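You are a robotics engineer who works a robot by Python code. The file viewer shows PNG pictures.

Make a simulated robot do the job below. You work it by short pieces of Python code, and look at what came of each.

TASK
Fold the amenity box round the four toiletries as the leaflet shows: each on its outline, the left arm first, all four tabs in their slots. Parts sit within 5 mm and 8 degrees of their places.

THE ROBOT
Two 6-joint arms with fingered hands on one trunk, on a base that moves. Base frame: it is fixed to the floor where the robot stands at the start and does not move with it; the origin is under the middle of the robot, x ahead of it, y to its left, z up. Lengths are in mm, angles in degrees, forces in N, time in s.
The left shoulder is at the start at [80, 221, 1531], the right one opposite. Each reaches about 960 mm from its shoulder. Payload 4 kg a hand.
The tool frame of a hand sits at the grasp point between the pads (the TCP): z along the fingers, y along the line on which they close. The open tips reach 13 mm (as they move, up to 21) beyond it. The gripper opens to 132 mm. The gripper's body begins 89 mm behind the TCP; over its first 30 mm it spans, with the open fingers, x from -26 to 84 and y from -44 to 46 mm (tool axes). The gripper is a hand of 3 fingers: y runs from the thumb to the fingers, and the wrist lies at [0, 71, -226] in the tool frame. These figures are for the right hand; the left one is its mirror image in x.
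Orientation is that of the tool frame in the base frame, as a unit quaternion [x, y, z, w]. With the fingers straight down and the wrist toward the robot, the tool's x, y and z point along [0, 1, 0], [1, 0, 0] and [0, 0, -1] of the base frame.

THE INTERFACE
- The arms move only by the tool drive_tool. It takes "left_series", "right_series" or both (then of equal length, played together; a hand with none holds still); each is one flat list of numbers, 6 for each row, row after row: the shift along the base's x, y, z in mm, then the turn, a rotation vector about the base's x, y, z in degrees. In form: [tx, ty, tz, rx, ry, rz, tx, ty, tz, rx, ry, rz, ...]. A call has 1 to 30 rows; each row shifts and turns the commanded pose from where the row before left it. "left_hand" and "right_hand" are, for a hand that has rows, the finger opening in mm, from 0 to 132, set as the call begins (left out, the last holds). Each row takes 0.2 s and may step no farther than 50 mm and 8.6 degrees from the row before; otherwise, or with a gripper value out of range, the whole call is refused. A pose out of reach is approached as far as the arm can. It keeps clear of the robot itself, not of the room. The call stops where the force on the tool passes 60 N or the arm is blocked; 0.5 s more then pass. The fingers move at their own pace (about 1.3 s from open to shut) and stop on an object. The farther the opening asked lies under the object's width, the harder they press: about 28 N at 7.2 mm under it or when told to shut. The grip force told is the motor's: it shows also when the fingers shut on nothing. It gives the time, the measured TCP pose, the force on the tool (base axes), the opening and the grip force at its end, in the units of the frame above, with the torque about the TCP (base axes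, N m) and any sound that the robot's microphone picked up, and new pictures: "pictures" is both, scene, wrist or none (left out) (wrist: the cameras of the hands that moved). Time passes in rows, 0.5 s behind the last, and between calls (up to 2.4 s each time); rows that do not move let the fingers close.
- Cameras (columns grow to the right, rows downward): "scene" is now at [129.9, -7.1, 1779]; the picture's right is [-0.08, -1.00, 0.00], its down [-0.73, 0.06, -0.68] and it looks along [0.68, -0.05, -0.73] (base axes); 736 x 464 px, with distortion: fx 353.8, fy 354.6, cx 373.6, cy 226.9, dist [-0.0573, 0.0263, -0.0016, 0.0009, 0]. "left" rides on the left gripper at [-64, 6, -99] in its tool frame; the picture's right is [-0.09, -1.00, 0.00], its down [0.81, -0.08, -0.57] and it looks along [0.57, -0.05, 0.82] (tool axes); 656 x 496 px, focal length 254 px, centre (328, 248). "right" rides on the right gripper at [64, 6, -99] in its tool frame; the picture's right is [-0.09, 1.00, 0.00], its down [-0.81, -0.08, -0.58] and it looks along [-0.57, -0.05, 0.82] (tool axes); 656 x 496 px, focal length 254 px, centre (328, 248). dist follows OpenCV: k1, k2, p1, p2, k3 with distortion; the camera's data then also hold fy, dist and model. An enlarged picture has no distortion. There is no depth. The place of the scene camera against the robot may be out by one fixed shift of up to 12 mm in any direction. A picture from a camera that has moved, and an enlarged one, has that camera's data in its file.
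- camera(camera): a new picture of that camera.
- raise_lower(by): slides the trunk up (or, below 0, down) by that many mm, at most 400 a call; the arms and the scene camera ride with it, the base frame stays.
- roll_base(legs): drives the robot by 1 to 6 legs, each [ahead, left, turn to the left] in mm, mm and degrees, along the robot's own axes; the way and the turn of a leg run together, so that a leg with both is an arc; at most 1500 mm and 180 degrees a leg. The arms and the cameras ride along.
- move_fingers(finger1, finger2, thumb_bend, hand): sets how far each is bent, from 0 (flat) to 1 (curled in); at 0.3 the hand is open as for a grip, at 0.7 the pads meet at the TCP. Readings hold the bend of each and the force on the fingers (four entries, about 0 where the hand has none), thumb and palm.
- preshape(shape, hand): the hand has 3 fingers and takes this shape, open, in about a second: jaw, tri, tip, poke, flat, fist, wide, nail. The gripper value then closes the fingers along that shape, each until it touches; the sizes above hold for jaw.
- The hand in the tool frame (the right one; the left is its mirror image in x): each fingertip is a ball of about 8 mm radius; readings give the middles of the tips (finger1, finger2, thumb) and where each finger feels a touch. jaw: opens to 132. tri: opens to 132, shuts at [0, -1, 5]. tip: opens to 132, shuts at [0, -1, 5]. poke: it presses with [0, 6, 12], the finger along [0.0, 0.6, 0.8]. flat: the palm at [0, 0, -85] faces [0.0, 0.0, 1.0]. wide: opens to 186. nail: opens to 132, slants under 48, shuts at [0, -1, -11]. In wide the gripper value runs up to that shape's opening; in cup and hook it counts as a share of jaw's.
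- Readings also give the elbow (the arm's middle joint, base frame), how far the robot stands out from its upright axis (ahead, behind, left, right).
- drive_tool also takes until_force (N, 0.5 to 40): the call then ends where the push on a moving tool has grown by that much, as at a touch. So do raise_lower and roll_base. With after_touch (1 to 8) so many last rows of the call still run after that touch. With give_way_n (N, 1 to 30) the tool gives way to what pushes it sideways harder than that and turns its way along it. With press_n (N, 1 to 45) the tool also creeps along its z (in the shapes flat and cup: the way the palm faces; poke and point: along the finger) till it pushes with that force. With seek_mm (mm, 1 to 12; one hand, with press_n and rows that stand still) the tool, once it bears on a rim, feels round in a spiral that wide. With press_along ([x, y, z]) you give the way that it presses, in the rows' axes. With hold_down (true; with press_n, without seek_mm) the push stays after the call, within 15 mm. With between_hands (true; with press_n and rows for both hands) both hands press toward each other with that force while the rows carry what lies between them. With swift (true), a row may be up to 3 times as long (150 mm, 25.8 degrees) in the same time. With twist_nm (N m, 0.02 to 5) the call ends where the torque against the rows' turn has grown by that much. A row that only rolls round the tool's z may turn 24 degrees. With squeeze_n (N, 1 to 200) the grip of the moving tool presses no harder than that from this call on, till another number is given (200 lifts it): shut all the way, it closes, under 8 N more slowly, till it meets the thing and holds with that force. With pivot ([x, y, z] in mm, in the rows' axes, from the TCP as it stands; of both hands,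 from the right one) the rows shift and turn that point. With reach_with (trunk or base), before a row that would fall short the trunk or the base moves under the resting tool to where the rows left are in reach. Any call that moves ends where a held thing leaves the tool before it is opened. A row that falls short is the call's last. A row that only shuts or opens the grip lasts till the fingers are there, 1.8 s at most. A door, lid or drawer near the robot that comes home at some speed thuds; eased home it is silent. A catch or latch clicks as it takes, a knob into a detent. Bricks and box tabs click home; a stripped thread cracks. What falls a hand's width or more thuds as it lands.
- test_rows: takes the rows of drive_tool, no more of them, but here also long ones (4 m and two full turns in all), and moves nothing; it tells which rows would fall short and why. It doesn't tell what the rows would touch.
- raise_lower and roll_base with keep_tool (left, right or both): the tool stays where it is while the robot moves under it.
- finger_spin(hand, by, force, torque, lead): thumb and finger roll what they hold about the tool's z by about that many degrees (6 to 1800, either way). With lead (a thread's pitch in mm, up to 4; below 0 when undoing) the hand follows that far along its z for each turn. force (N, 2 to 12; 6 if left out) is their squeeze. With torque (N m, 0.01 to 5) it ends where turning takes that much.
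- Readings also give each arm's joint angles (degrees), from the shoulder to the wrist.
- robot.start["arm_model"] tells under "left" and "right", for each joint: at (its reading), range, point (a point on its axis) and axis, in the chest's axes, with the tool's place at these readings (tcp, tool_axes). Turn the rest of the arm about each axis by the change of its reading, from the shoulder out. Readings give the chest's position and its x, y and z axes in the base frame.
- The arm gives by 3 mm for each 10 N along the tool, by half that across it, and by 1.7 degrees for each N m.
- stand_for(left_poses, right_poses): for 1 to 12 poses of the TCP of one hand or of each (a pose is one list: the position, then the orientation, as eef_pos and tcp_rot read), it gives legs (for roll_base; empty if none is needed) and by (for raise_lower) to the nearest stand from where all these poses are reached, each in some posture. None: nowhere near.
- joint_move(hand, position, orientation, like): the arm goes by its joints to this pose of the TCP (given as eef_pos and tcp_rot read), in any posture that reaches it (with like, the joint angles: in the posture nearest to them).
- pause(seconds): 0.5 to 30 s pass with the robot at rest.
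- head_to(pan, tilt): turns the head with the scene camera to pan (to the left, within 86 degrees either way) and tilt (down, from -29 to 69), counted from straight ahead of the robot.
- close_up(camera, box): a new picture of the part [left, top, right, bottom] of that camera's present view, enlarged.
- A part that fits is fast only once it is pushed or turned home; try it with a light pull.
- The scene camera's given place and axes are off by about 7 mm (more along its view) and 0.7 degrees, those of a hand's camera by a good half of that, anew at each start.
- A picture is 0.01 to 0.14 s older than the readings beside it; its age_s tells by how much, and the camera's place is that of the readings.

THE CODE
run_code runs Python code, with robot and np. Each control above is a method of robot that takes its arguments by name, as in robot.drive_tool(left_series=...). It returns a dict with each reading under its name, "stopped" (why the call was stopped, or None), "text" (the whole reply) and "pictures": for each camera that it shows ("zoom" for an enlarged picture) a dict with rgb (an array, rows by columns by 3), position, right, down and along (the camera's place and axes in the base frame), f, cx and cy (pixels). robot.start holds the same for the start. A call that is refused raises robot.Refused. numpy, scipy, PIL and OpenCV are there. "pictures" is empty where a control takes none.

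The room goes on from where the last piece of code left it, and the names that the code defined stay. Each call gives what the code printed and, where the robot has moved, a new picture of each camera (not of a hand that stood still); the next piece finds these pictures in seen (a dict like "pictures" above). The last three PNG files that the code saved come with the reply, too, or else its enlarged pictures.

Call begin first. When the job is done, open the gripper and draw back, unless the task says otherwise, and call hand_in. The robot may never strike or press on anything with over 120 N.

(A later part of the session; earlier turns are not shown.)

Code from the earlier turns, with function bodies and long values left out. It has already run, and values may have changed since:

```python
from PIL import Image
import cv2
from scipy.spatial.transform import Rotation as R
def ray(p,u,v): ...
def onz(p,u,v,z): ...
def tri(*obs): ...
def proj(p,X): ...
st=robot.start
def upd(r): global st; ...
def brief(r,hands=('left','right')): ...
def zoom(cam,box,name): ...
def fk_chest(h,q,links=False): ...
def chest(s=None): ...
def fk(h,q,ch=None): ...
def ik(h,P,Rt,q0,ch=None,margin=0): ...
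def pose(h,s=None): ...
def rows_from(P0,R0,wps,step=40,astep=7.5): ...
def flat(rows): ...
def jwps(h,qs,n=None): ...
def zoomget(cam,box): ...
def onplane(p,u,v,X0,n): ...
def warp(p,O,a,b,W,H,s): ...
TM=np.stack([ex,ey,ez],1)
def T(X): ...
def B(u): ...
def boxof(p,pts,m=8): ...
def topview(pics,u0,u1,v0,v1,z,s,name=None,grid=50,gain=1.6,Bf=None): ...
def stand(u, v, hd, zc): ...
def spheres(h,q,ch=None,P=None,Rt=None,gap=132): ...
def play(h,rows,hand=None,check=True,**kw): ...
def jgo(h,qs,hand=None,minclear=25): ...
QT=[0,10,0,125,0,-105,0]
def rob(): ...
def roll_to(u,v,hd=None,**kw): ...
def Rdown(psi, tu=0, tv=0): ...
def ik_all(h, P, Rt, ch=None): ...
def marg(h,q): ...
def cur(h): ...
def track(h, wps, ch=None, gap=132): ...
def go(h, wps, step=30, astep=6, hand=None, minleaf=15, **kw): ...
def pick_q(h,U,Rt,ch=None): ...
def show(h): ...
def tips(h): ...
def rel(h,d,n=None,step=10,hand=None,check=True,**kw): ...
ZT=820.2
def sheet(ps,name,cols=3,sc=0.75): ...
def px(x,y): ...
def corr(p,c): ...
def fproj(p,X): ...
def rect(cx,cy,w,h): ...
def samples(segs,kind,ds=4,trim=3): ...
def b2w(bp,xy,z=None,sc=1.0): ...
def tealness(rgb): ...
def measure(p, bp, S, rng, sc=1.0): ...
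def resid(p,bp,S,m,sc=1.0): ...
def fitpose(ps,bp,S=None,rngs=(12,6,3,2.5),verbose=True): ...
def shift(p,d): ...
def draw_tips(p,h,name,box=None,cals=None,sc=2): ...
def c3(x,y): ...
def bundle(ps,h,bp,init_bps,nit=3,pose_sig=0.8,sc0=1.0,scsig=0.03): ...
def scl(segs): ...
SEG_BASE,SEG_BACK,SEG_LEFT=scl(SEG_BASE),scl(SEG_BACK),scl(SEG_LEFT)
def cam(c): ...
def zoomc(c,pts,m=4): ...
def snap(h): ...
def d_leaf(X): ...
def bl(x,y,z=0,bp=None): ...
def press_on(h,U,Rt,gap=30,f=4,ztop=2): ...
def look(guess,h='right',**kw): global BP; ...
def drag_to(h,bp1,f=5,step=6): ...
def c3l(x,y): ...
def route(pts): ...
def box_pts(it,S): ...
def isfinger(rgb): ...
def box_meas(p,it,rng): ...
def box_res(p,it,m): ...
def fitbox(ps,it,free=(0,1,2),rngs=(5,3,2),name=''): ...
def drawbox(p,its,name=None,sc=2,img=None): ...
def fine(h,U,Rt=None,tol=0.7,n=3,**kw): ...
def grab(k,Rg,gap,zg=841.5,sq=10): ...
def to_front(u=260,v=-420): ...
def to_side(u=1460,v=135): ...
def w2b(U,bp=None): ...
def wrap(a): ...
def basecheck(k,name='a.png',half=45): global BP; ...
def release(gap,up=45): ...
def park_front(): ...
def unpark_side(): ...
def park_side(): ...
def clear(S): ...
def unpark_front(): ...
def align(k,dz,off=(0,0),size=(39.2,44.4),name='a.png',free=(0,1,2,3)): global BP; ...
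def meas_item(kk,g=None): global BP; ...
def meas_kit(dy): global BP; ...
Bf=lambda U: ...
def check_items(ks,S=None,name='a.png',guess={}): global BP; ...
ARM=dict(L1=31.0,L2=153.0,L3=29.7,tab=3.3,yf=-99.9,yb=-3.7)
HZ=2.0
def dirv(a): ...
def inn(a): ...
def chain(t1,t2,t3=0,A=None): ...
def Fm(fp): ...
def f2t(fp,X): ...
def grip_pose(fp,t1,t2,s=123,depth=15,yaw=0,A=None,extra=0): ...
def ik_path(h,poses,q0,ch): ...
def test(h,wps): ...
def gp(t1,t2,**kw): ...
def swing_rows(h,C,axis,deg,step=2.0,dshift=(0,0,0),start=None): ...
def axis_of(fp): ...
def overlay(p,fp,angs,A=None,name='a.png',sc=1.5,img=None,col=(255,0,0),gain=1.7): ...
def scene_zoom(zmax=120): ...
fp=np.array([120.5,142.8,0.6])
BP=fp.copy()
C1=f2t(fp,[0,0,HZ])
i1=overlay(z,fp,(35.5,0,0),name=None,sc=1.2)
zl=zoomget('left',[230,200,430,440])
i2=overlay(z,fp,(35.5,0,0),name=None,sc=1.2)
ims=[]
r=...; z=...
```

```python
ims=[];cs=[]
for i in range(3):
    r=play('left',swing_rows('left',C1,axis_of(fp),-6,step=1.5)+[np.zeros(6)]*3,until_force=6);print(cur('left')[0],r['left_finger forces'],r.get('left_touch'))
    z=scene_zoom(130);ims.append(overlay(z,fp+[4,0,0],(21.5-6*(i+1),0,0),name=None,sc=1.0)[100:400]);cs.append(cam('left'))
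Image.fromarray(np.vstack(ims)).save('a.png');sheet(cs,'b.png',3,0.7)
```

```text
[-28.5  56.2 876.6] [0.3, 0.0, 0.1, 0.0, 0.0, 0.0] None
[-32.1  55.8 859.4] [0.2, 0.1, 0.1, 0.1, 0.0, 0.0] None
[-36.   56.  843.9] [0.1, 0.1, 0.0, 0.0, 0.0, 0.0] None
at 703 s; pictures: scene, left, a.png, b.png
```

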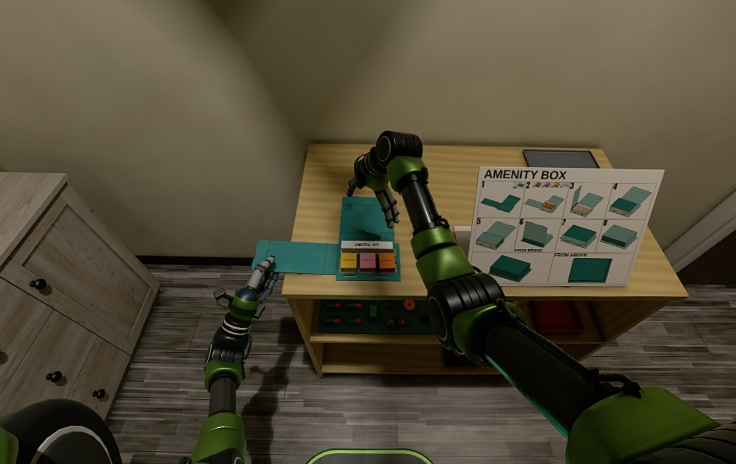

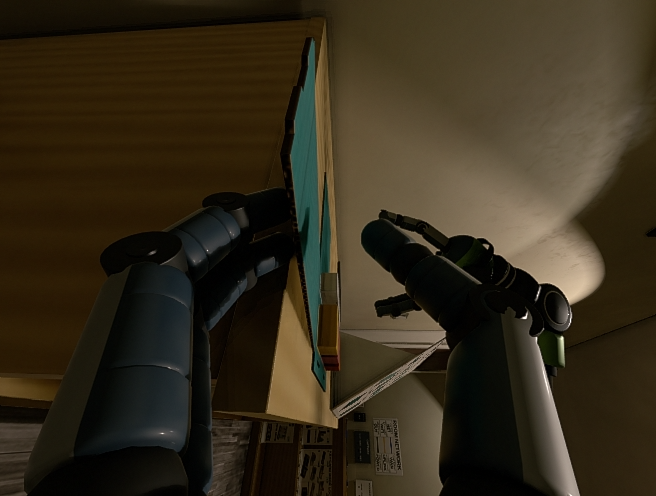

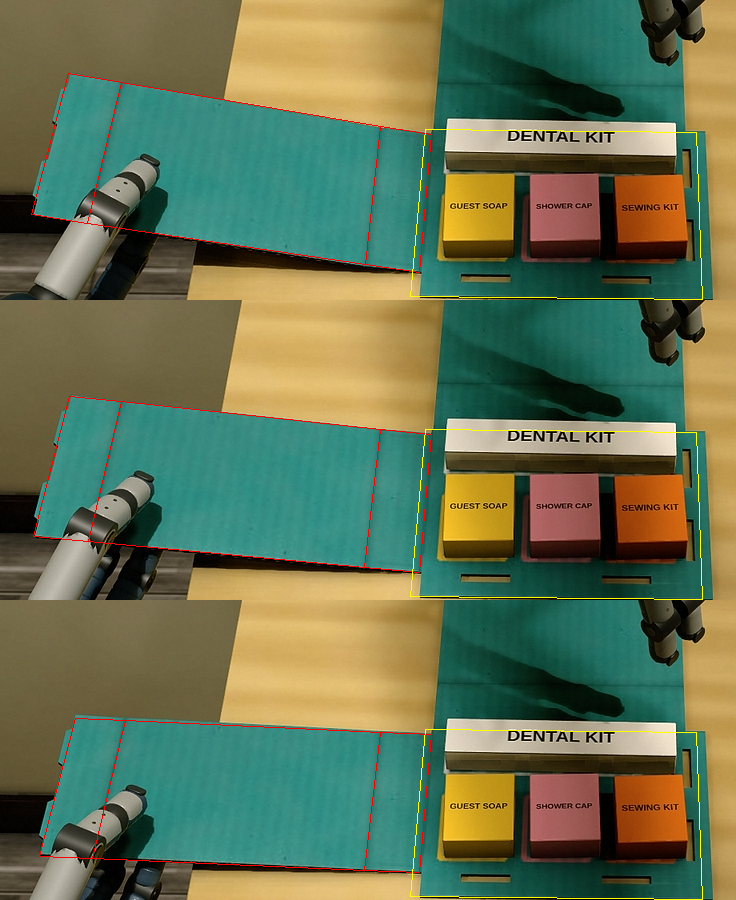

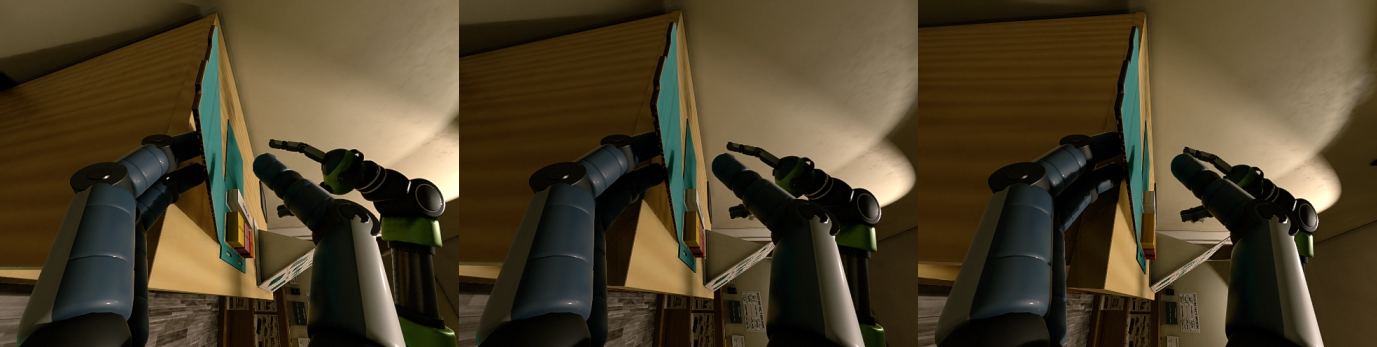

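```python
z=look(np.array([125,142.8,0.6]),S=samples(SEG_BASE+SEG_BACK,0));fp=BP.copy()
G={'yellow':(3.2,0),'pink':(3.8,0),'orange':(5,0),'white':(1,0.6)}
z,its0=check_items(['yellow','pink','orange','white'],S=samples(SEG_BASE+SEG_BACK,0),guess=G,name='a.png')
U,Rt=gp(1.0,0,s=130);go('left',[(U,Rt)],step=5,until_force=4);show('left')
r=play('left',[[0]*6]*8,hand=0,squeeze_n=15);show('left')
rel('right',[0,20,20])
r=rel('left',[0,40,0],step=3,until_force=5);show('left')
z=look(BP+[0,35,0],S=samples(SEG_BASE+SEG_BACK,0))
z,its1=check_items(['yellow','pink','orange','white'],S=samples(SEG_BASE+SEG_BACK,0),guess=G,name='b.png')
```

```text
blank [125.6, 143.12, 0.91] n 138 med 0.19
blank [125.96, 143.02, 0.79] n 101 med 0.11
yellow [159.1, 73.4, 2.1, 845.0, 39.2, 44.4] n 55 med 0.23
   -> [ 3.  -0.2] 1.3 deg
pink [207.8, 74.6, 2.6, 845.0, 39.2, 44.4] n 55 med 0.35
   -> [3.5 0.3] 1.8 deg
orange [256.8, 74.8, 3.2, 845.0, 39.2, 44.4] n 55 med 0.21
   -> [ 4.4 -0.2] 2.4 deg
white [204.1, 123.1, -0.1, 845.0, 135.3, 23.6] n 55 med 0.17
   -> [0.7 0.6] -0.9 deg
left U [-35.2  55.6 824. ] z [0.33, 0.944, 0.0] y [-0.018, 0.006, -1.0] F [-0.   0.3  0.1] gap 31.2 grip 0.1 stop None q [21.0, 2.0, 0.0, 52.0, 149.0, -85.0, 31.0]
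left U [-34.5  55.7 824. ] z [0.332, 0.943, -0.002] y [-0.019, 0.005, -1.0] F [ 0.2  0.6 -0.2] gap 1.1 grip 15.3 stop None q [21.0, 2.0, 0.0, 52.0, 149.0, -85.0, 31.0]
left U [-32.   94.6 823.9] z [0.333, 0.943, -0.001] y [-0.019, 0.006, -1.0] F [ 0.2 -0.4  0.7] gap 1.2 grip 15.0 stop None q [18.0, 9.0, 0.0, 43.0, 151.0, -86.0, 28.0]
blank [135.05, 166.15, -4.98] n 159 med 0.42
blank [135.49, 165.97, -5.12] n 111 med 0.11
yellow [161.1, 92.7, -4.0, 845.0, 39.2, 44.4] n 55 med 0.25
   -> [ 2.8 -0.9] 1.1 deg
pink [209.9, 88.3, -3.7, 845.0, 39.2, 44.4] n 55 med 0.36
   -> [ 3.7 -0.9] 1.4 deg
orange [258.5, 83.2, -3.2, 845.0, 39.2, 44.4] n 55 med 0.18
   -> [ 4.4 -1.6] 1.9 deg
white [211.2, 137.2, -6.4, 845.0, 135.3, 23.6] n 55 med 0.20
   -> [ 0.8 -0.3] -1.3 deg
at 712 s; pictures: scene, right, left, a.png, b.png
```

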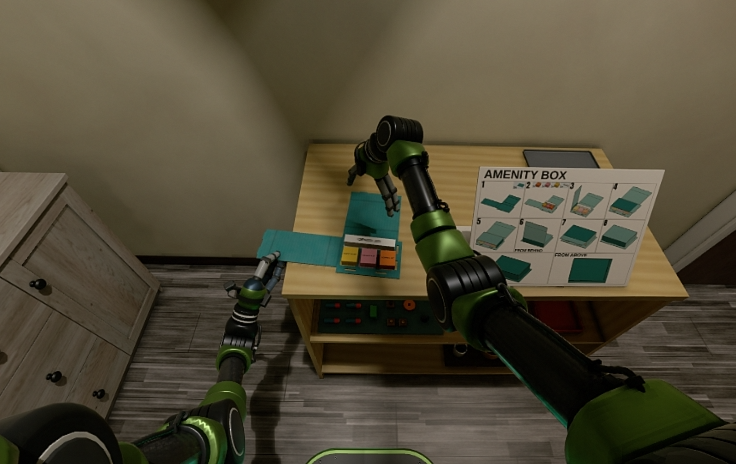

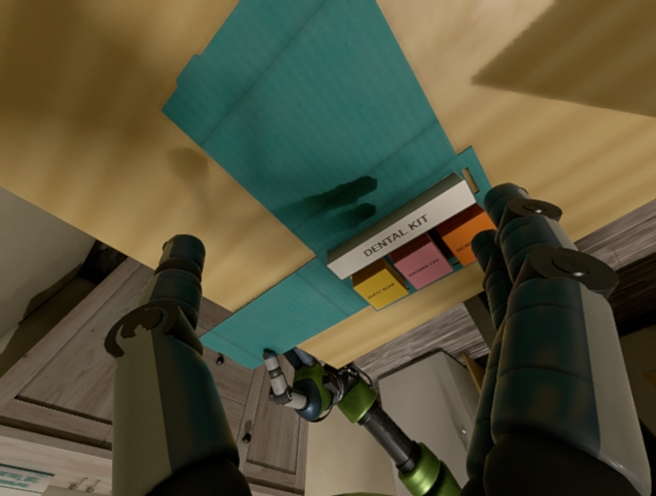

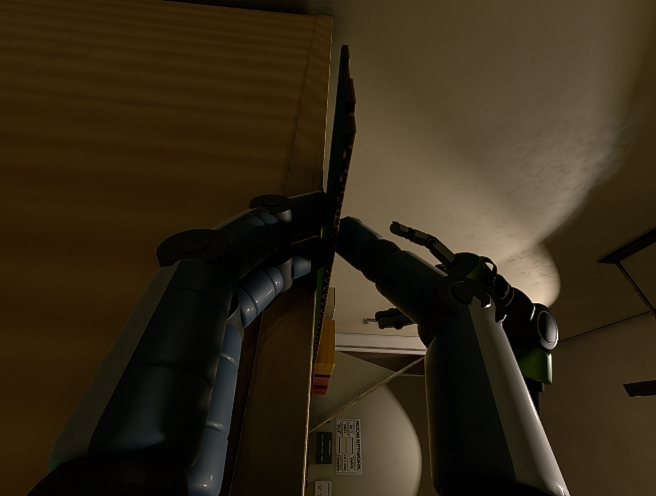

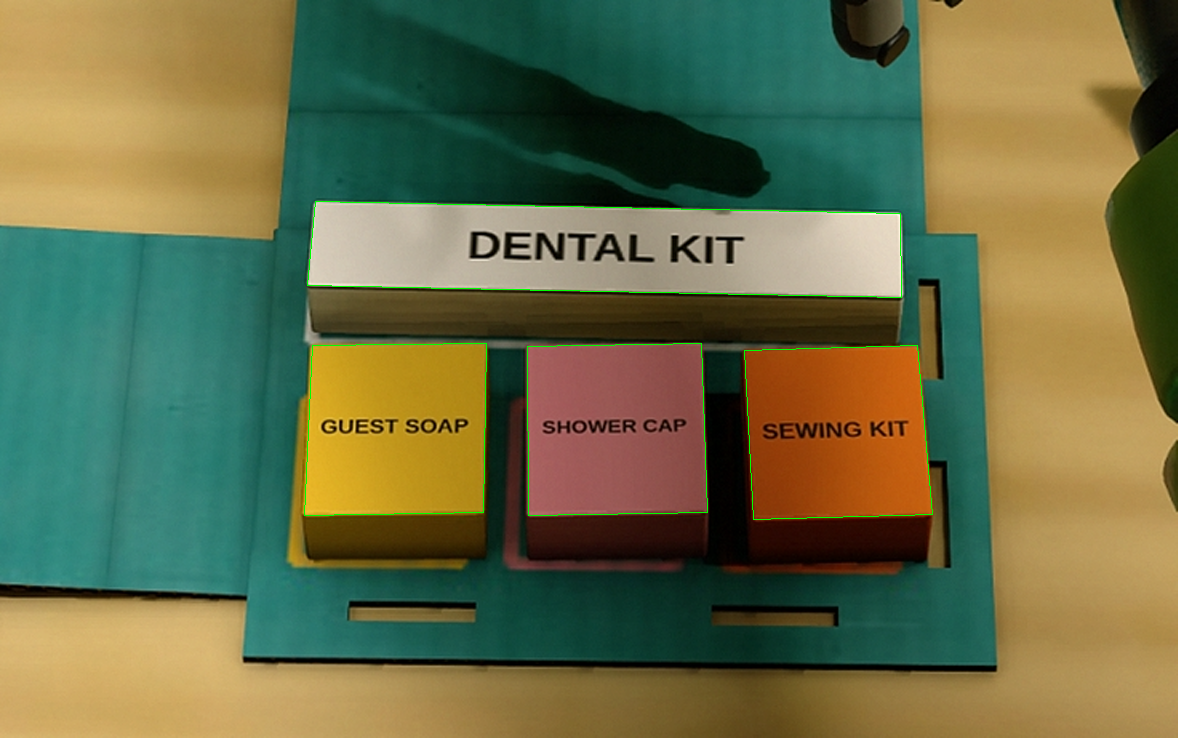

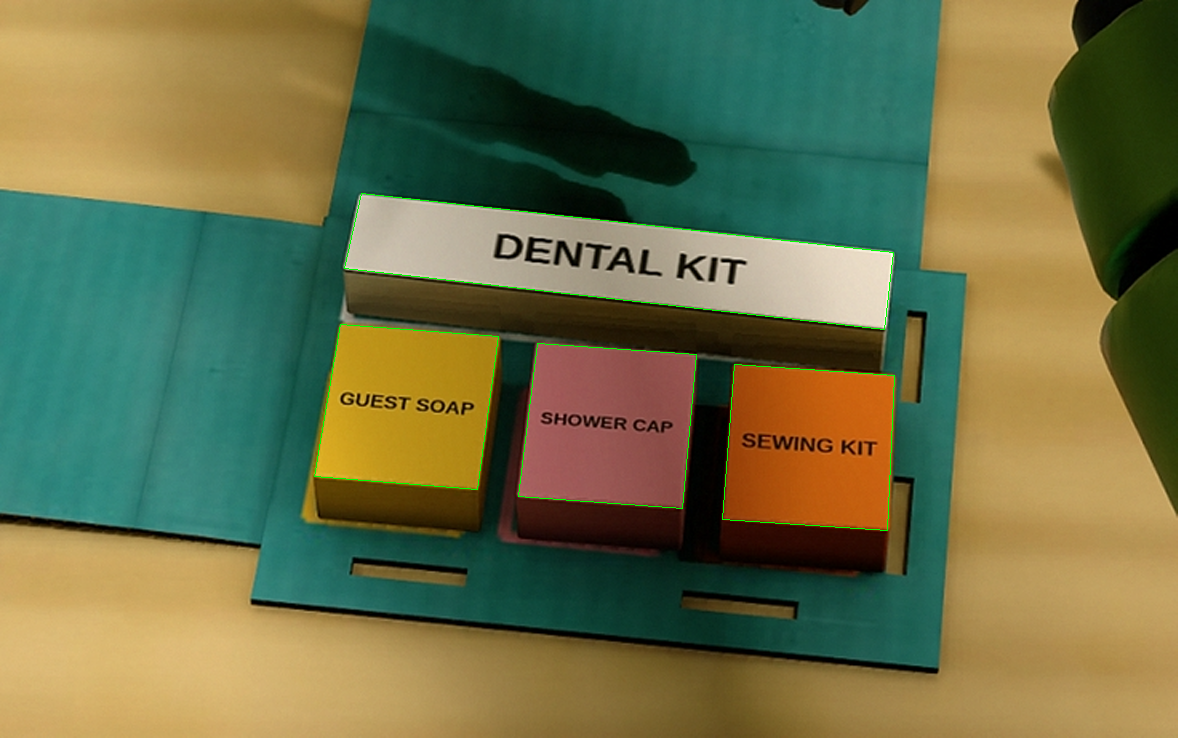

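```python
SBB=samples(SEG_BASE+SEG_BACK,0)
r=rel('left',[-4,-42,0],step=1.5,until_force=5);show('left')
z=look(np.array([122,143,0.5]),S=SBB)
z,its1=check_items(['yellow','pink','orange','white'],S=SBB,guess=G,name='b.png')
```

```text
left U [-35.7  53.9 823.7] z [0.33, 0.944, -0.002] y [-0.017, 0.004, -1.0] F [ 0.   0.5 -0.5] gap 1.5 grip 15.2 stop None q [21.0, 2.0, 0.0, 52.0, 149.0, -85.0, 31.0]
blank [121.27, 145.65, 2.77] n 146 med 0.19
blank [121.78, 145.5, 2.63] n 106 med 0.11
yellow [156.9, 77.5, 4.4, 845.0, 39.2, 44.4] n 53 med 0.30
   -> [2.7 0.3] 1.8 deg
pink [205.5, 80.0, 4.1, 845.0, 39.2, 44.4] n 55 med 0.35
   -> [3.3 0.6] 1.5 deg
orange [254.7, 81.5, 4.9, 845.0, 39.2, 44.4] n 55 med 0.28
   -> [ 4.3 -0.2] 2.2 deg
white [200.4, 128.1, 1.7, 845.0, 135.3, 23.6] n 55 med 0.18
   -> [0.5 0.6] -1.0 deg
at 718 s; pictures: scene, left, b.png
```

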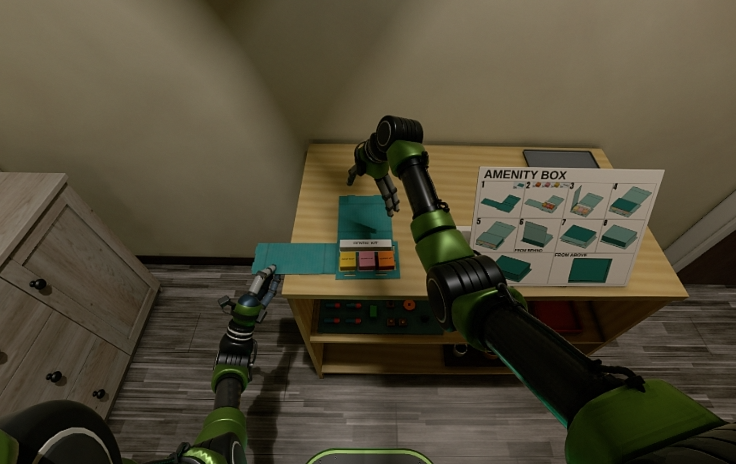

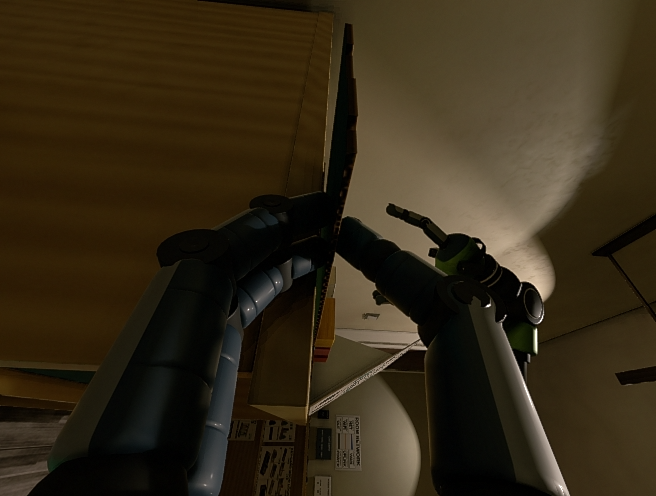

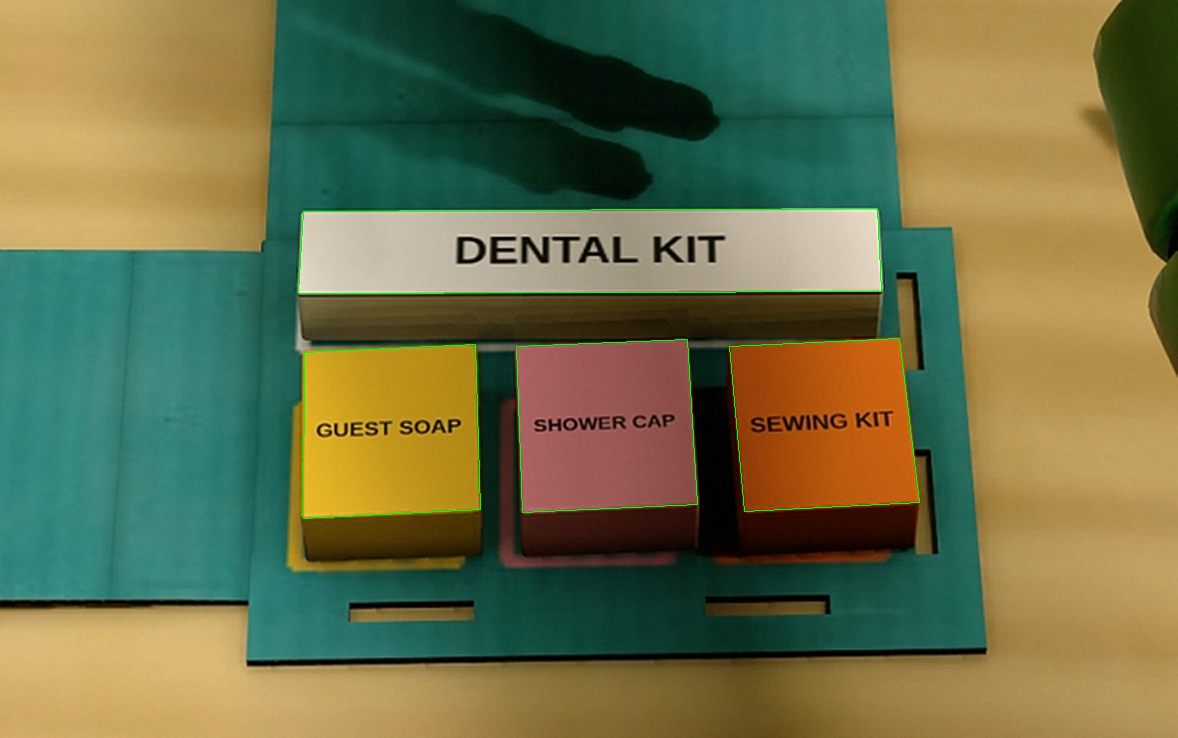

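```python
play('left',[[0]*6]*5,hand=34)
r=upd(robot.raise_lower(by=-25,keep_tool='both'));show('left');show('right');print(st['chest position'])
fp=BP.copy()
Uh=bl(72,84,14);Rh=Rdown(-137);print(pick_q('right',Uh,Rh))
go('right',[([Uh[0],Uh[1],880],Rh)]);fine('right',[Uh[0],Uh[1],866],Rh);print([w2b(t) for t in tips('right')])
press_on('right',Uh,Rh,gap=132,f=6)
r=play('right',[[0]*6]*4,press_n=8,hold_down=True);show('right');print(r['right_finger forces'])
def natpath(a):   # total angle -> (t1,t2)
    t2=a*0.46 if a<140 else a-(75.6+(a-140)*14.4/40);return a-t2,t2
print(test('left',[gp(*natpath(a),s=128) for a in range(0,171,6)]))
```

```text
left U [-35.8  53.8 824.2] z [0.334, 0.943, -0.002] y [-0.017, 0.004, -1.0] F [-0.2 -0.6  0.1] gap 34.8 grip 0.0 stop None q [21.0, -2.0, 0.0, 62.0, 149.0, -80.0, 34.0]
right U [214.3 218.  934.5] z [-0.01, 0.0, -1.0] y [0.767, -0.642, -0.008] F [-0.2  0.6  0.3] gap 130.8 grip 0.2 stop None q [-15.0, 46.0, 0.0, 61.0, 23.0, -73.0, 146.0]
[116.1, -255.5, 1336.1]
[-17.7  52.    0.   31.6  21.3 -48.4 145.9]
[array([127.3,  34. ]), array([110.2,  19.2]), array([ 22.6, 141.8])]
STOP stopped in row 7 (right hand): the force on the tool changed by as much as was asked; the commanded pose now lies on the row's line, as far along as the tool got
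right U [191.5 234.3 834.7] z [-0.002, 0.004, -1.0] y [0.685, -0.729, -0.004] F [-0.2 -0.7  6.7] gap 132.2 grip 0.1 stop None q [-18.0, 50.0, 0.0, 35.0, 21.0, -50.0, 147.0]
[3.1, 2.5, 0.0, 0.0, 1.8, 0.0]
(29, 'left hand would fall short: row 23, 24, 25, 26, 27, 28, 29 (row 23: the arm would meet the other arm; short by 11.0 mm and 5.0 degrees; another posture of the arm reaches the last pose; with reach_with the robot looks for a place ')
at 729 s; pictures: scene, right, left
```

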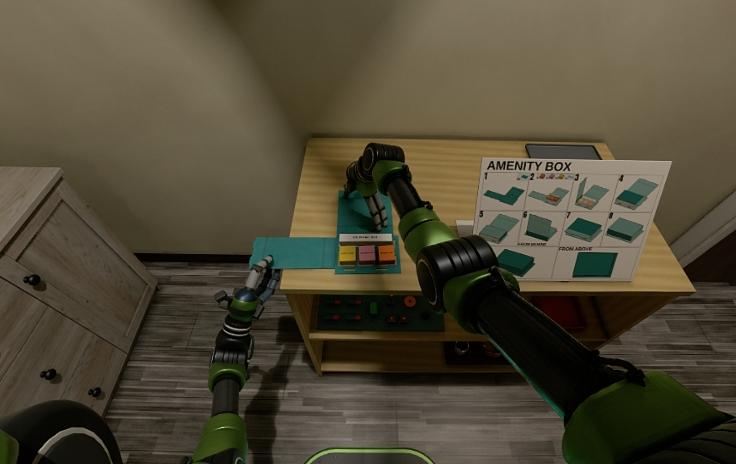

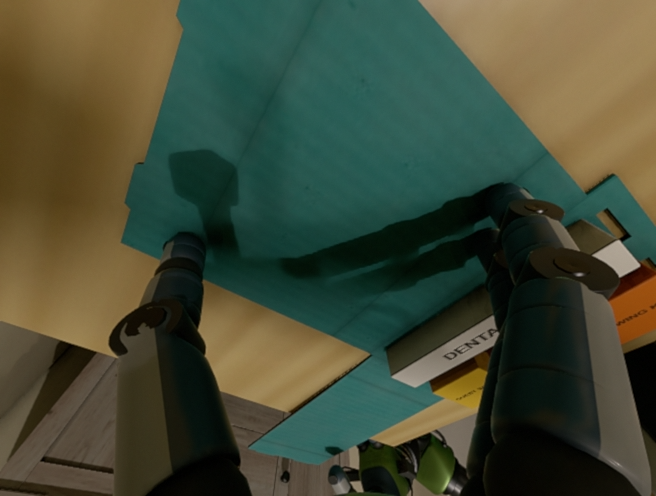

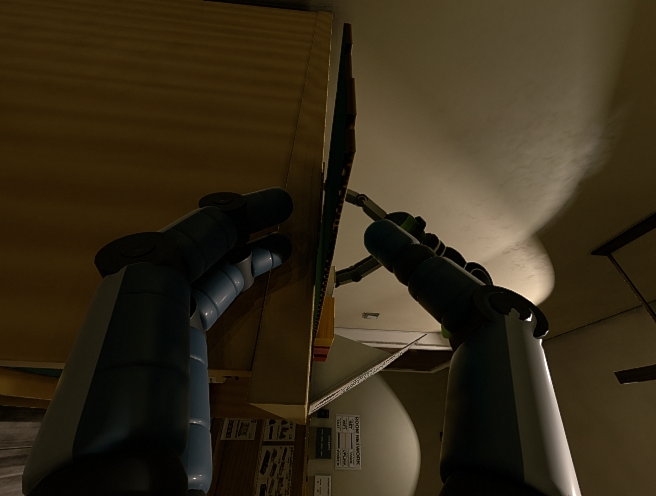

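```python
def frontview(ps,fp,y=None,x0=-220,x1=190,z0=-15,z1=230,s=2.5,angs=None,name=None,gain=1.7,A=None):
    A=A or ARM;y=A['yf'] if y is None else y
    Bf=lambda U:B(f2t(fp,[U[0],y,U[1]]))
    img=topview(ps,x0,x1,z0,z1,0,s,None,grid=20,gain=gain,Bf=Bf)
    if angs is not None:
        pts=np.array(chain(*angs,A=A));cv2.polylines(img,[np.round(np.stack([(pts[:,0]-x0)*s,(z1-pts[:,2])*s],1)).astype(np.int32)],False,(255,0,0),1)
    if name: Image.fromarray(img).save(name)
    return img
def fzoom(c,fp,x0,x1,z0,z1,y=None):
    y=ARM['yf'] if y is None else y
    return zoomc(c,np.array([B(f2t(fp,[x,y,z_])) for x in (x0,x1) for z_ in (z0,z1)]),2)
def t2f(fp,U): return Fm(fp).T@(np.array(U)-[fp[0],fp[1],ZT])
U,Rt=gp(1,0,s=128);go('left',[(U,Rt)],step=5,hand=10,until_force=4);show('left')
ims=[]
for a0,a1 in ((0,60),(60,100)):
    r=go('left',[gp(*natpath(a),s=128) for a in np.arange(a0+2.5,a1+.1,2.5)]+[gp(*natpath(a1),s=128)],step=12,astep=4,until_force=4);show('left')
    r=upd(robot.pause(seconds=2));print(r['left_mean force'],r['left_finger forces'],r.get('left_touch'),r['right_finger forces'])
    z=fzoom('scene',fp,-160,120,-10,230)
    ims.append(frontview([z],fp,x0=-160,x1=120,angs=(*natpath(a1),0),s=2.2))
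Image.fromarray(np.hstack(ims)).save('a.png')
```

```text
left U [-34.1  53.  823.7] z [0.3, 0.954, -0.009] y [-0.018, -0.004, -1.0] F [-0.2  0.1 -0.5] gap 15.0 grip 1.6 stop None q [20.0, -3.0, 0.0, 63.0, 151.0, -78.0, 32.0]
left U [ 35.4  57.  951.2] z [0.128, 0.949, -0.29] y [-0.863, -0.037, -0.504] F [ 0.   0.  -0.2] gap 9.5 grip 0.1 stop None q [10.0, -15.0, 0.0, 114.0, 90.0, -51.0, 42.0]
[-0.04, 0.44, -0.34] [0.4, 0.1, 0.1, 0.0, 0.0, 0.0] [[-12.8, 6.6, 5.3], None, None] [4.0, 1.4, 0.0, 0.0, 2.2, 0.1]
left U [126.6  61.3 972.3] z [-0.103, 0.933, -0.346] y [-0.984, -0.045, 0.171] F [-0.8 -1.3  0.7] gap 9.8 grip 0.0 stop None q [-16.0, -10.0, 0.0, 124.0, 26.0, -50.0, 70.0]
[0.1, 0.57, 0.12] [0.4, 0.0, 0.0, 0.1, 0.0, 0.1] [[-11.9, 5.4, 4.6], None, None] [4.2, 1.4, 0.0, 0.0, 2.2, 0.0]
at 745 s; pictures: scene, left, a.png
```

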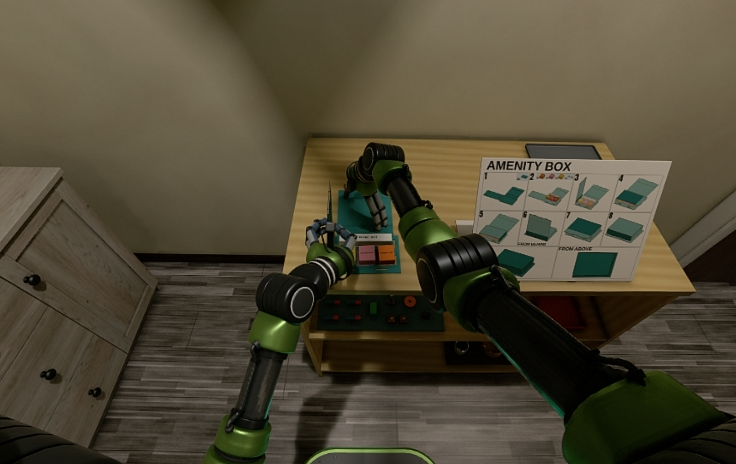

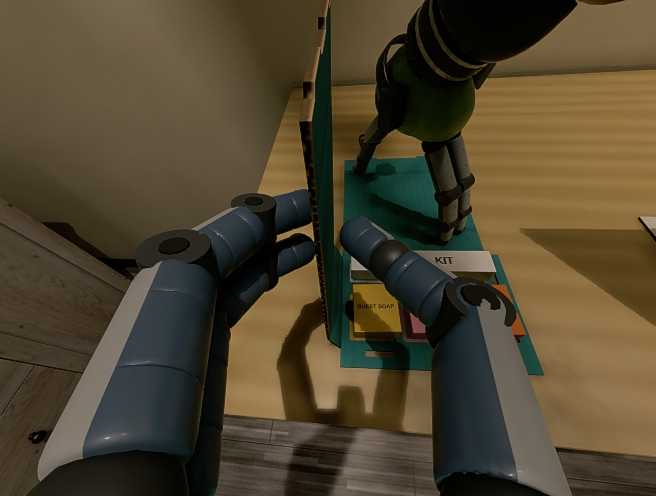

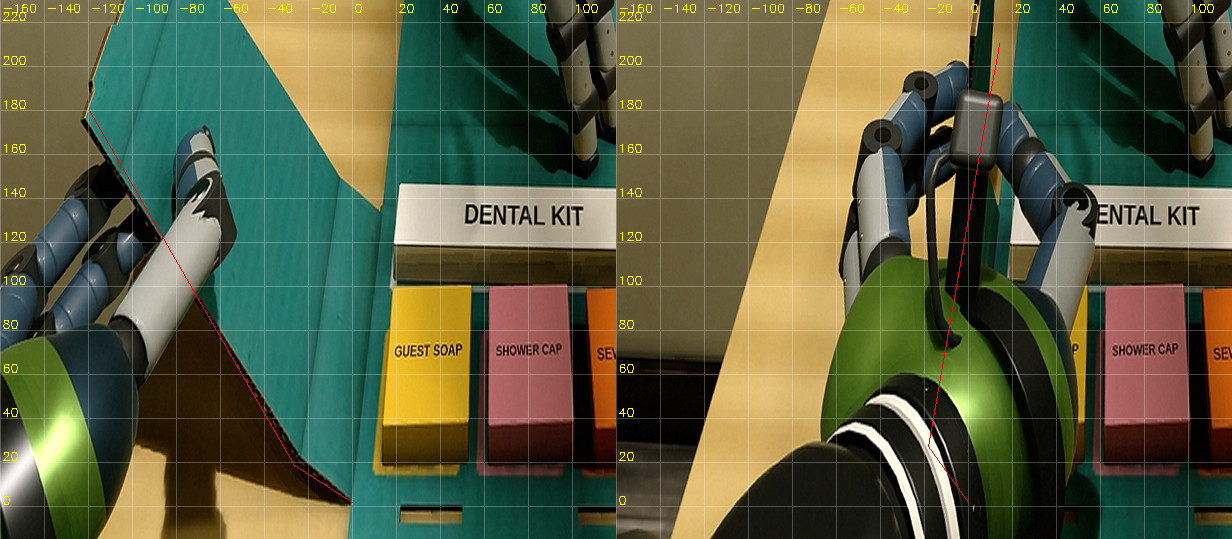

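```python
def wprofile(name=None,angs=None,x0=-100,x1=100,z1=140,s=3.5,h='left'):
    W=cam(h);z=fzoom(h,fp,x0,min(x1,60),-5,min(z1,90));return frontview([W,z],fp,x0=x0,x1=x1,z1=z1,s=s,angs=angs,name=name,gain=2)
ims=[wprofile(angs=(*natpath(100),0),x0=-80,x1=50)]
for a0,a1 in ((100,80),(80,62)):
    r=go('left',[gp(*natpath(a),s=128) for a in np.linspace(a0,a1,9)[1:]],step=12,astep=4,until_force=4)
    r=upd(robot.pause(seconds=1));print(a1,r['left_finger forces'],r.get('left_touch'))
    ims.append(wprofile(angs=(*natpath(a1),0),x0=-80,x1=50))
Image.fromarray(np.hstack(ims)).save('a.png')
```

```text
80 [0.2, 0.0, 0.0, 0.1, 0.0, 0.0] None
62 [0.1, 0.0, 0.0, 0.0, 0.0, 0.0] None
at 752 s; pictures: scene, left, a.png
```

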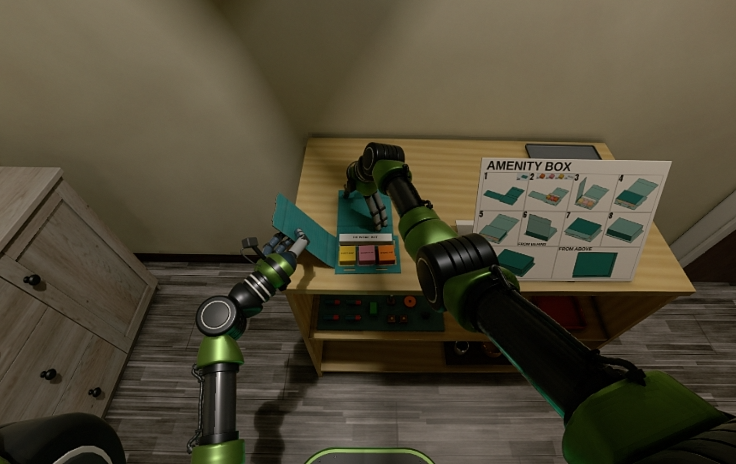

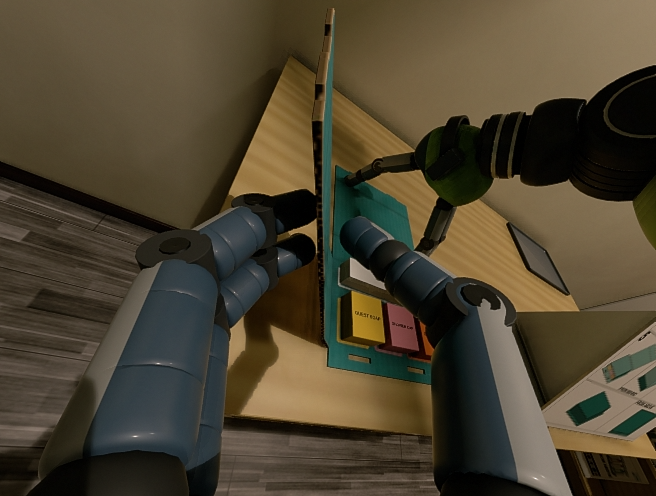

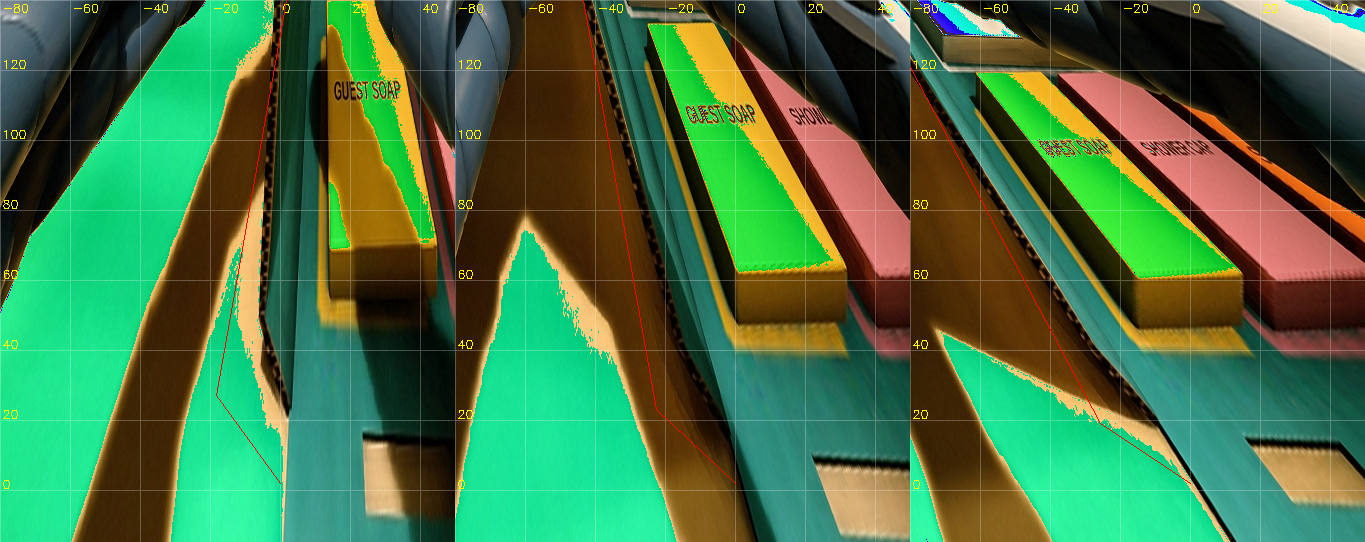

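```python
r=go('left',[gp(50,2,s=126)],step=6,astep=2,hand=44,until_force=4);r=upd(robot.pause(seconds=2));print(r['left_finger forces'],r.get('left_touch'))
def wprofile(name=None,angs=None,x0=-100,x1=100,z1=140,s=3.5,h='left'):
    W=cam(h);z=fzoom(h,fp,x0,min(x1,60),-5,min(z1,90));return frontview([W,z],fp,x0=x0,x1=x1,z1=z1,s=s,angs=angs,name=name,gain=1.8)
z=fzoom('scene',fp,-180,120,-10,200)
frontview([z],fp,x0=-180,x1=120,z1=200,angs=(50,2,0),s=3.5,name='a.png');print(w2b(tips('right')[0]))
```

```text
[0.0, 0.0, 0.1, 0.0, 0.1, 0.0] None
[131.9  36.8]
at 755 s; pictures: scene, left, a.png
```

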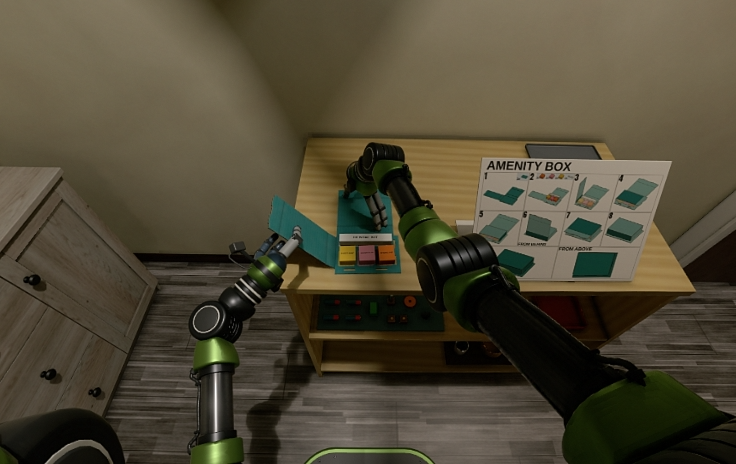

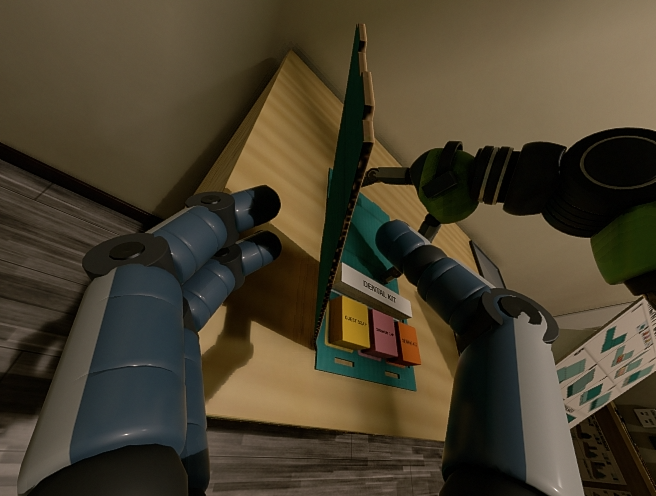

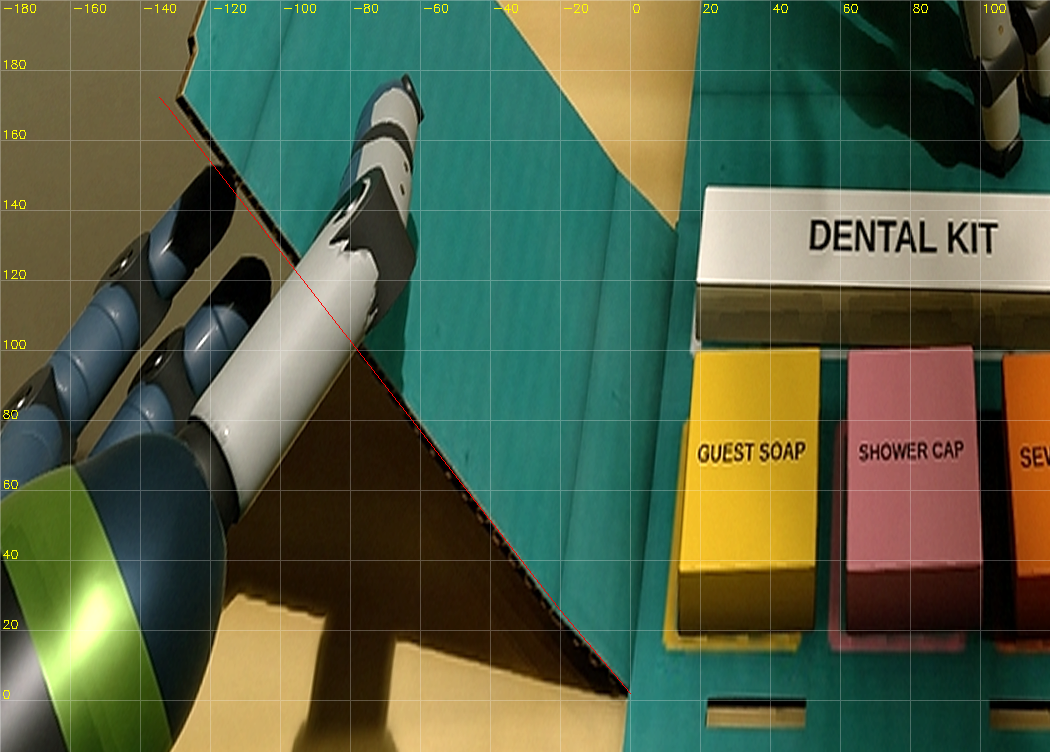

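```python
rel('left',[0,-50,0],step=8,until_force=4)
go('left',[gp(t,0,depth=-50,s=126+(t-50)*0.8) for t in (60,70,80,90)])
rel('right',[0,0,90],step=15)
show('left');show('right')
U,Rt=cur('left');go('left',[([U[0],U[1]-10,1060],None)]);show('left')
jgo('left',[[-10,-5,0,128,0,-80,10],QT]);show('left')
r=upd(robot.preshape(shape='nail',hand='left'));print(r['left_fingertips'],r['left_finger_gap'])
ims=[]
for g in (46,30):
    r=play('left',[[0]*6]*8,hand=g);print(g,r['left_fingertips'],r['left_bend'],r['left_finger_gap'])
    ims.append(np.clip(zoomget('left',[190,150,490,330])['rgb']*2.2,0,255).astype(np.uint8))
Image.fromarray(np.vstack(ims)).save('a.png')
```

```text
left U [ 124.1   -6.1 1010. ] z [-0.046, 0.939, -0.342] y [-0.999, -0.049, -0.002] F [ 0.7 -0.6 -0.3] gap 43.2 grip 0.1 stop None q [-17.0, -20.0, 0.0, 137.0, 31.0, -47.0, 75.0]
right U [191.2 232.2 920.1] z [-0.001, 0.001, -1.0] y [0.683, -0.73, -0.002] F [ 0.5 -0.9 -0.1] gap 131.6 grip 0.1 stop None q [-18.0, 49.0, 0.0, 53.0, 18.0, -65.0, 153.0]
left U [ 125.9  -16.7 1061.3] z [-0.046, 0.939, -0.342] y [-0.999, -0.049, -0.002] F [0.1 0.1 0.3] gap 43.2 grip 0.1 stop None q [-18.0, -18.0, 0.0, 144.0, 26.0, -55.0, 82.0]
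left U [  -7.4  122.3 1043.4] z [-0.004, 0.939, -0.343] y [-0.004, 0.343, 0.939] F [ 0.2 -0.8  0.2] gap 43.3 grip 0.0 stop None q [0.0, 10.0, 0.0, 125.0, 0.0, -105.0, -0.0]
[[-12.0, 72.6, 5.7], [11.8, 72.9, 5.0], [0.1, -73.9, 4.9]] 131.7
46 [[-11.9, 30.4, -11.3], [12.1, 31.6, -11.1], [0.3, -32.0, -12.9]] [0.6, 0.6, 0.48] 45.8
30 [[-12.2, 23.1, -10.3], [11.4, 22.6, -9.9], [-0.2, -23.3, -12.4]] [0.66, 0.66, 0.48] 30.1
at 773 s; pictures: scene, right, left, a.png
```

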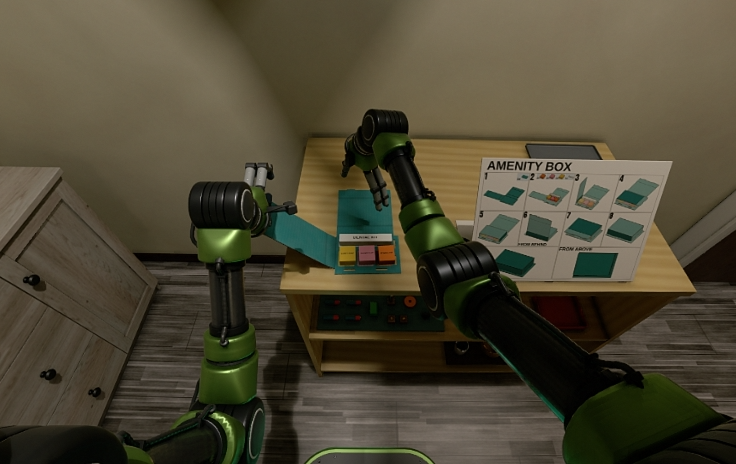

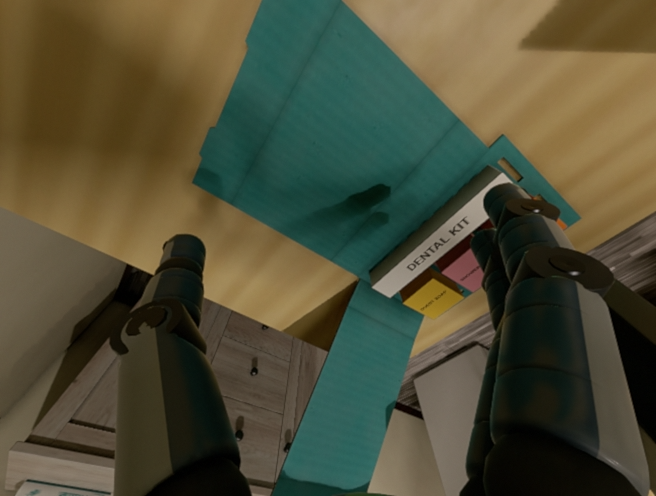

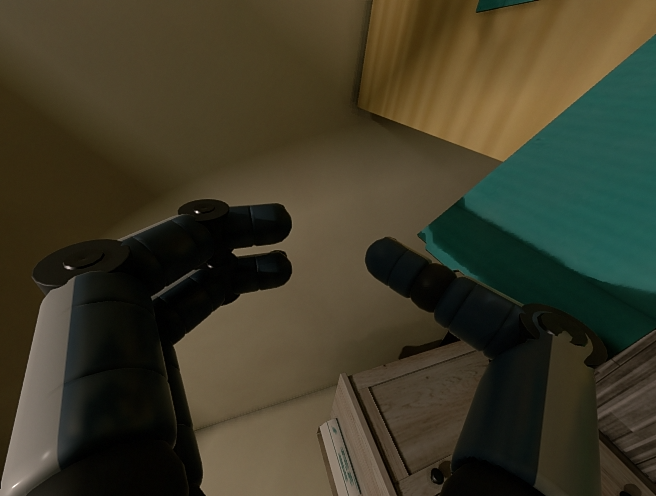

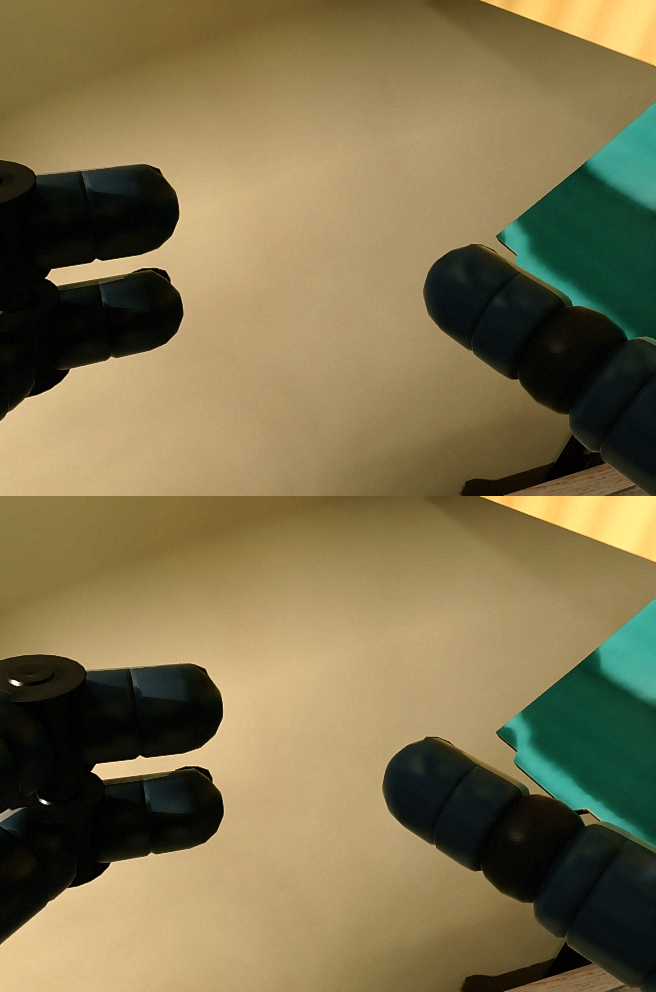

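```python
upd(robot.raise_lower(by=100));show('left');show('right')
z=fzoom('scene',fp,-180,120,-10,200)
frontview([z],fp,x0=-180,x1=120,z1=200,angs=(47,7.5,0),s=2.5,name='a.png')
CARD=[]
def card_pts(fp,angs,A=None):
    A=A or ARM;c=chain(*angs,A=A);pts=[]
    for a_,b_ in zip(c[:-1],c[1:]):
        for t in np.linspace(0,1,max(2,int(np.linalg.norm(b_-a_)/15)+1)):
            for y in np.linspace(A['yf'],A['yb'],7): pts.append(f2t(fp,a_+(b_-a_)*t+[0,y,0]))
    return np.array(pts)
CARD=card_pts(fp,(47,7.5,0))
_clear0=clear
def clear(S):
    d_=_clear0(S)
    if len(CARD): d_['card']=round((np.linalg.norm(T(S[:,:3])[:,None]-CARD[None],axis=2)-S[:,3:4]).min())
    return d_
print(clear(spheres('left',st['left_joint angles'])))
for (u,v,zc) in ((130,-400,1436),(170,-400,1436),(100,-400,1400)):
    ch=stand(u,v,0,zc)
    q=pick_q('left',bl(76,150,6),Rdown(180+2.6,0,-5),ch);print((u,v,zc),'L',None if q is None else (q.round(),clear(spheres('left',q,ch,gap=46))))
    for Rr in (Rdown(0,0,45),Rdown(30,-25,40),Rdown(150)):
        q=pick_q('right',bl(95,-70,38),Rr,ch);print('    R',None if q is None else (q.round(),clear(spheres('right',q,ch,gap=20))))
```

```text
left U [  -6.4  121.  1142.6] z [-0.006, 0.94, -0.342] y [-0.006, 0.342, 0.94] F [ 0.4  0.3 -0.5] gap 30.1 grip 0.1 stop None q [0.0, 10.0, 0.0, 125.0, 0.0, -105.0, -0.0]
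right U [ 190.2  233.4 1019.1] z [-0.001, 0.001, -1.0] y [0.683, -0.73, -0.002] F [0.1 0.1 0.4] gap 131.6 grip 0.0 stop None q [-18.0, 48.0, 0.0, 53.0, 17.0, -65.0, 153.0]
{'leaf': 403, 'wall': 445, 'table': 246, 'card': 70}
(130, -400, 1436) L None
    R (array([-24., -10.,   0., 107.,  -2., -93.,  24.]), {'leaf': 191, 'wall': 481, 'table': 19, 'card': 73})
    R (array([-13., -11.,   0., 108.,   5., -92.,  -9.]), {'leaf': 155, 'wall': 480, 'table': 18, 'card': 93})
    R (array([ -26.,   -1.,    0.,  100.,  -33.,  -77., -123.]), {'leaf': 153, 'wall': 447, 'table': 46, 'card': 83})
(170, -400, 1436) L None
    R (array([-30.,  -7.,   0., 104.,  -2., -93.,  30.]), {'leaf': 191, 'wall': 481, 'table': 19, 'card': 73})
    R (array([-20.,  -9.,   0., 106.,   5., -92.,  -2.]), {'leaf': 155, 'wall': 480, 'table': 18, 'card': 93})
    R (array([ -31.,    2.,    0.,   97.,  -35.,  -80., -119.]), {'leaf': 153, 'wall': 447, 'table': 46, 'card': 83})
(100, -400, 1400) L None
    R (array([-19., -11.,   0., 114.,  -2., -99.,  18.]), {'leaf': 191, 'wall': 481, 'table': 19, 'card': 73})
    R (array([ -8., -11.,   0., 114.,   6., -98., -13.]), {'leaf': 155, 'wall': 480, 'table': 18, 'card': 93})
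    R (array([ -22.,   -2.,    0.,  108.,  -31.,  -80., -130.]), {'leaf': 153, 'wall': 447, 'table': 46, 'card': 83})
at 775 s; pictures: scene, right, left, a.png
```

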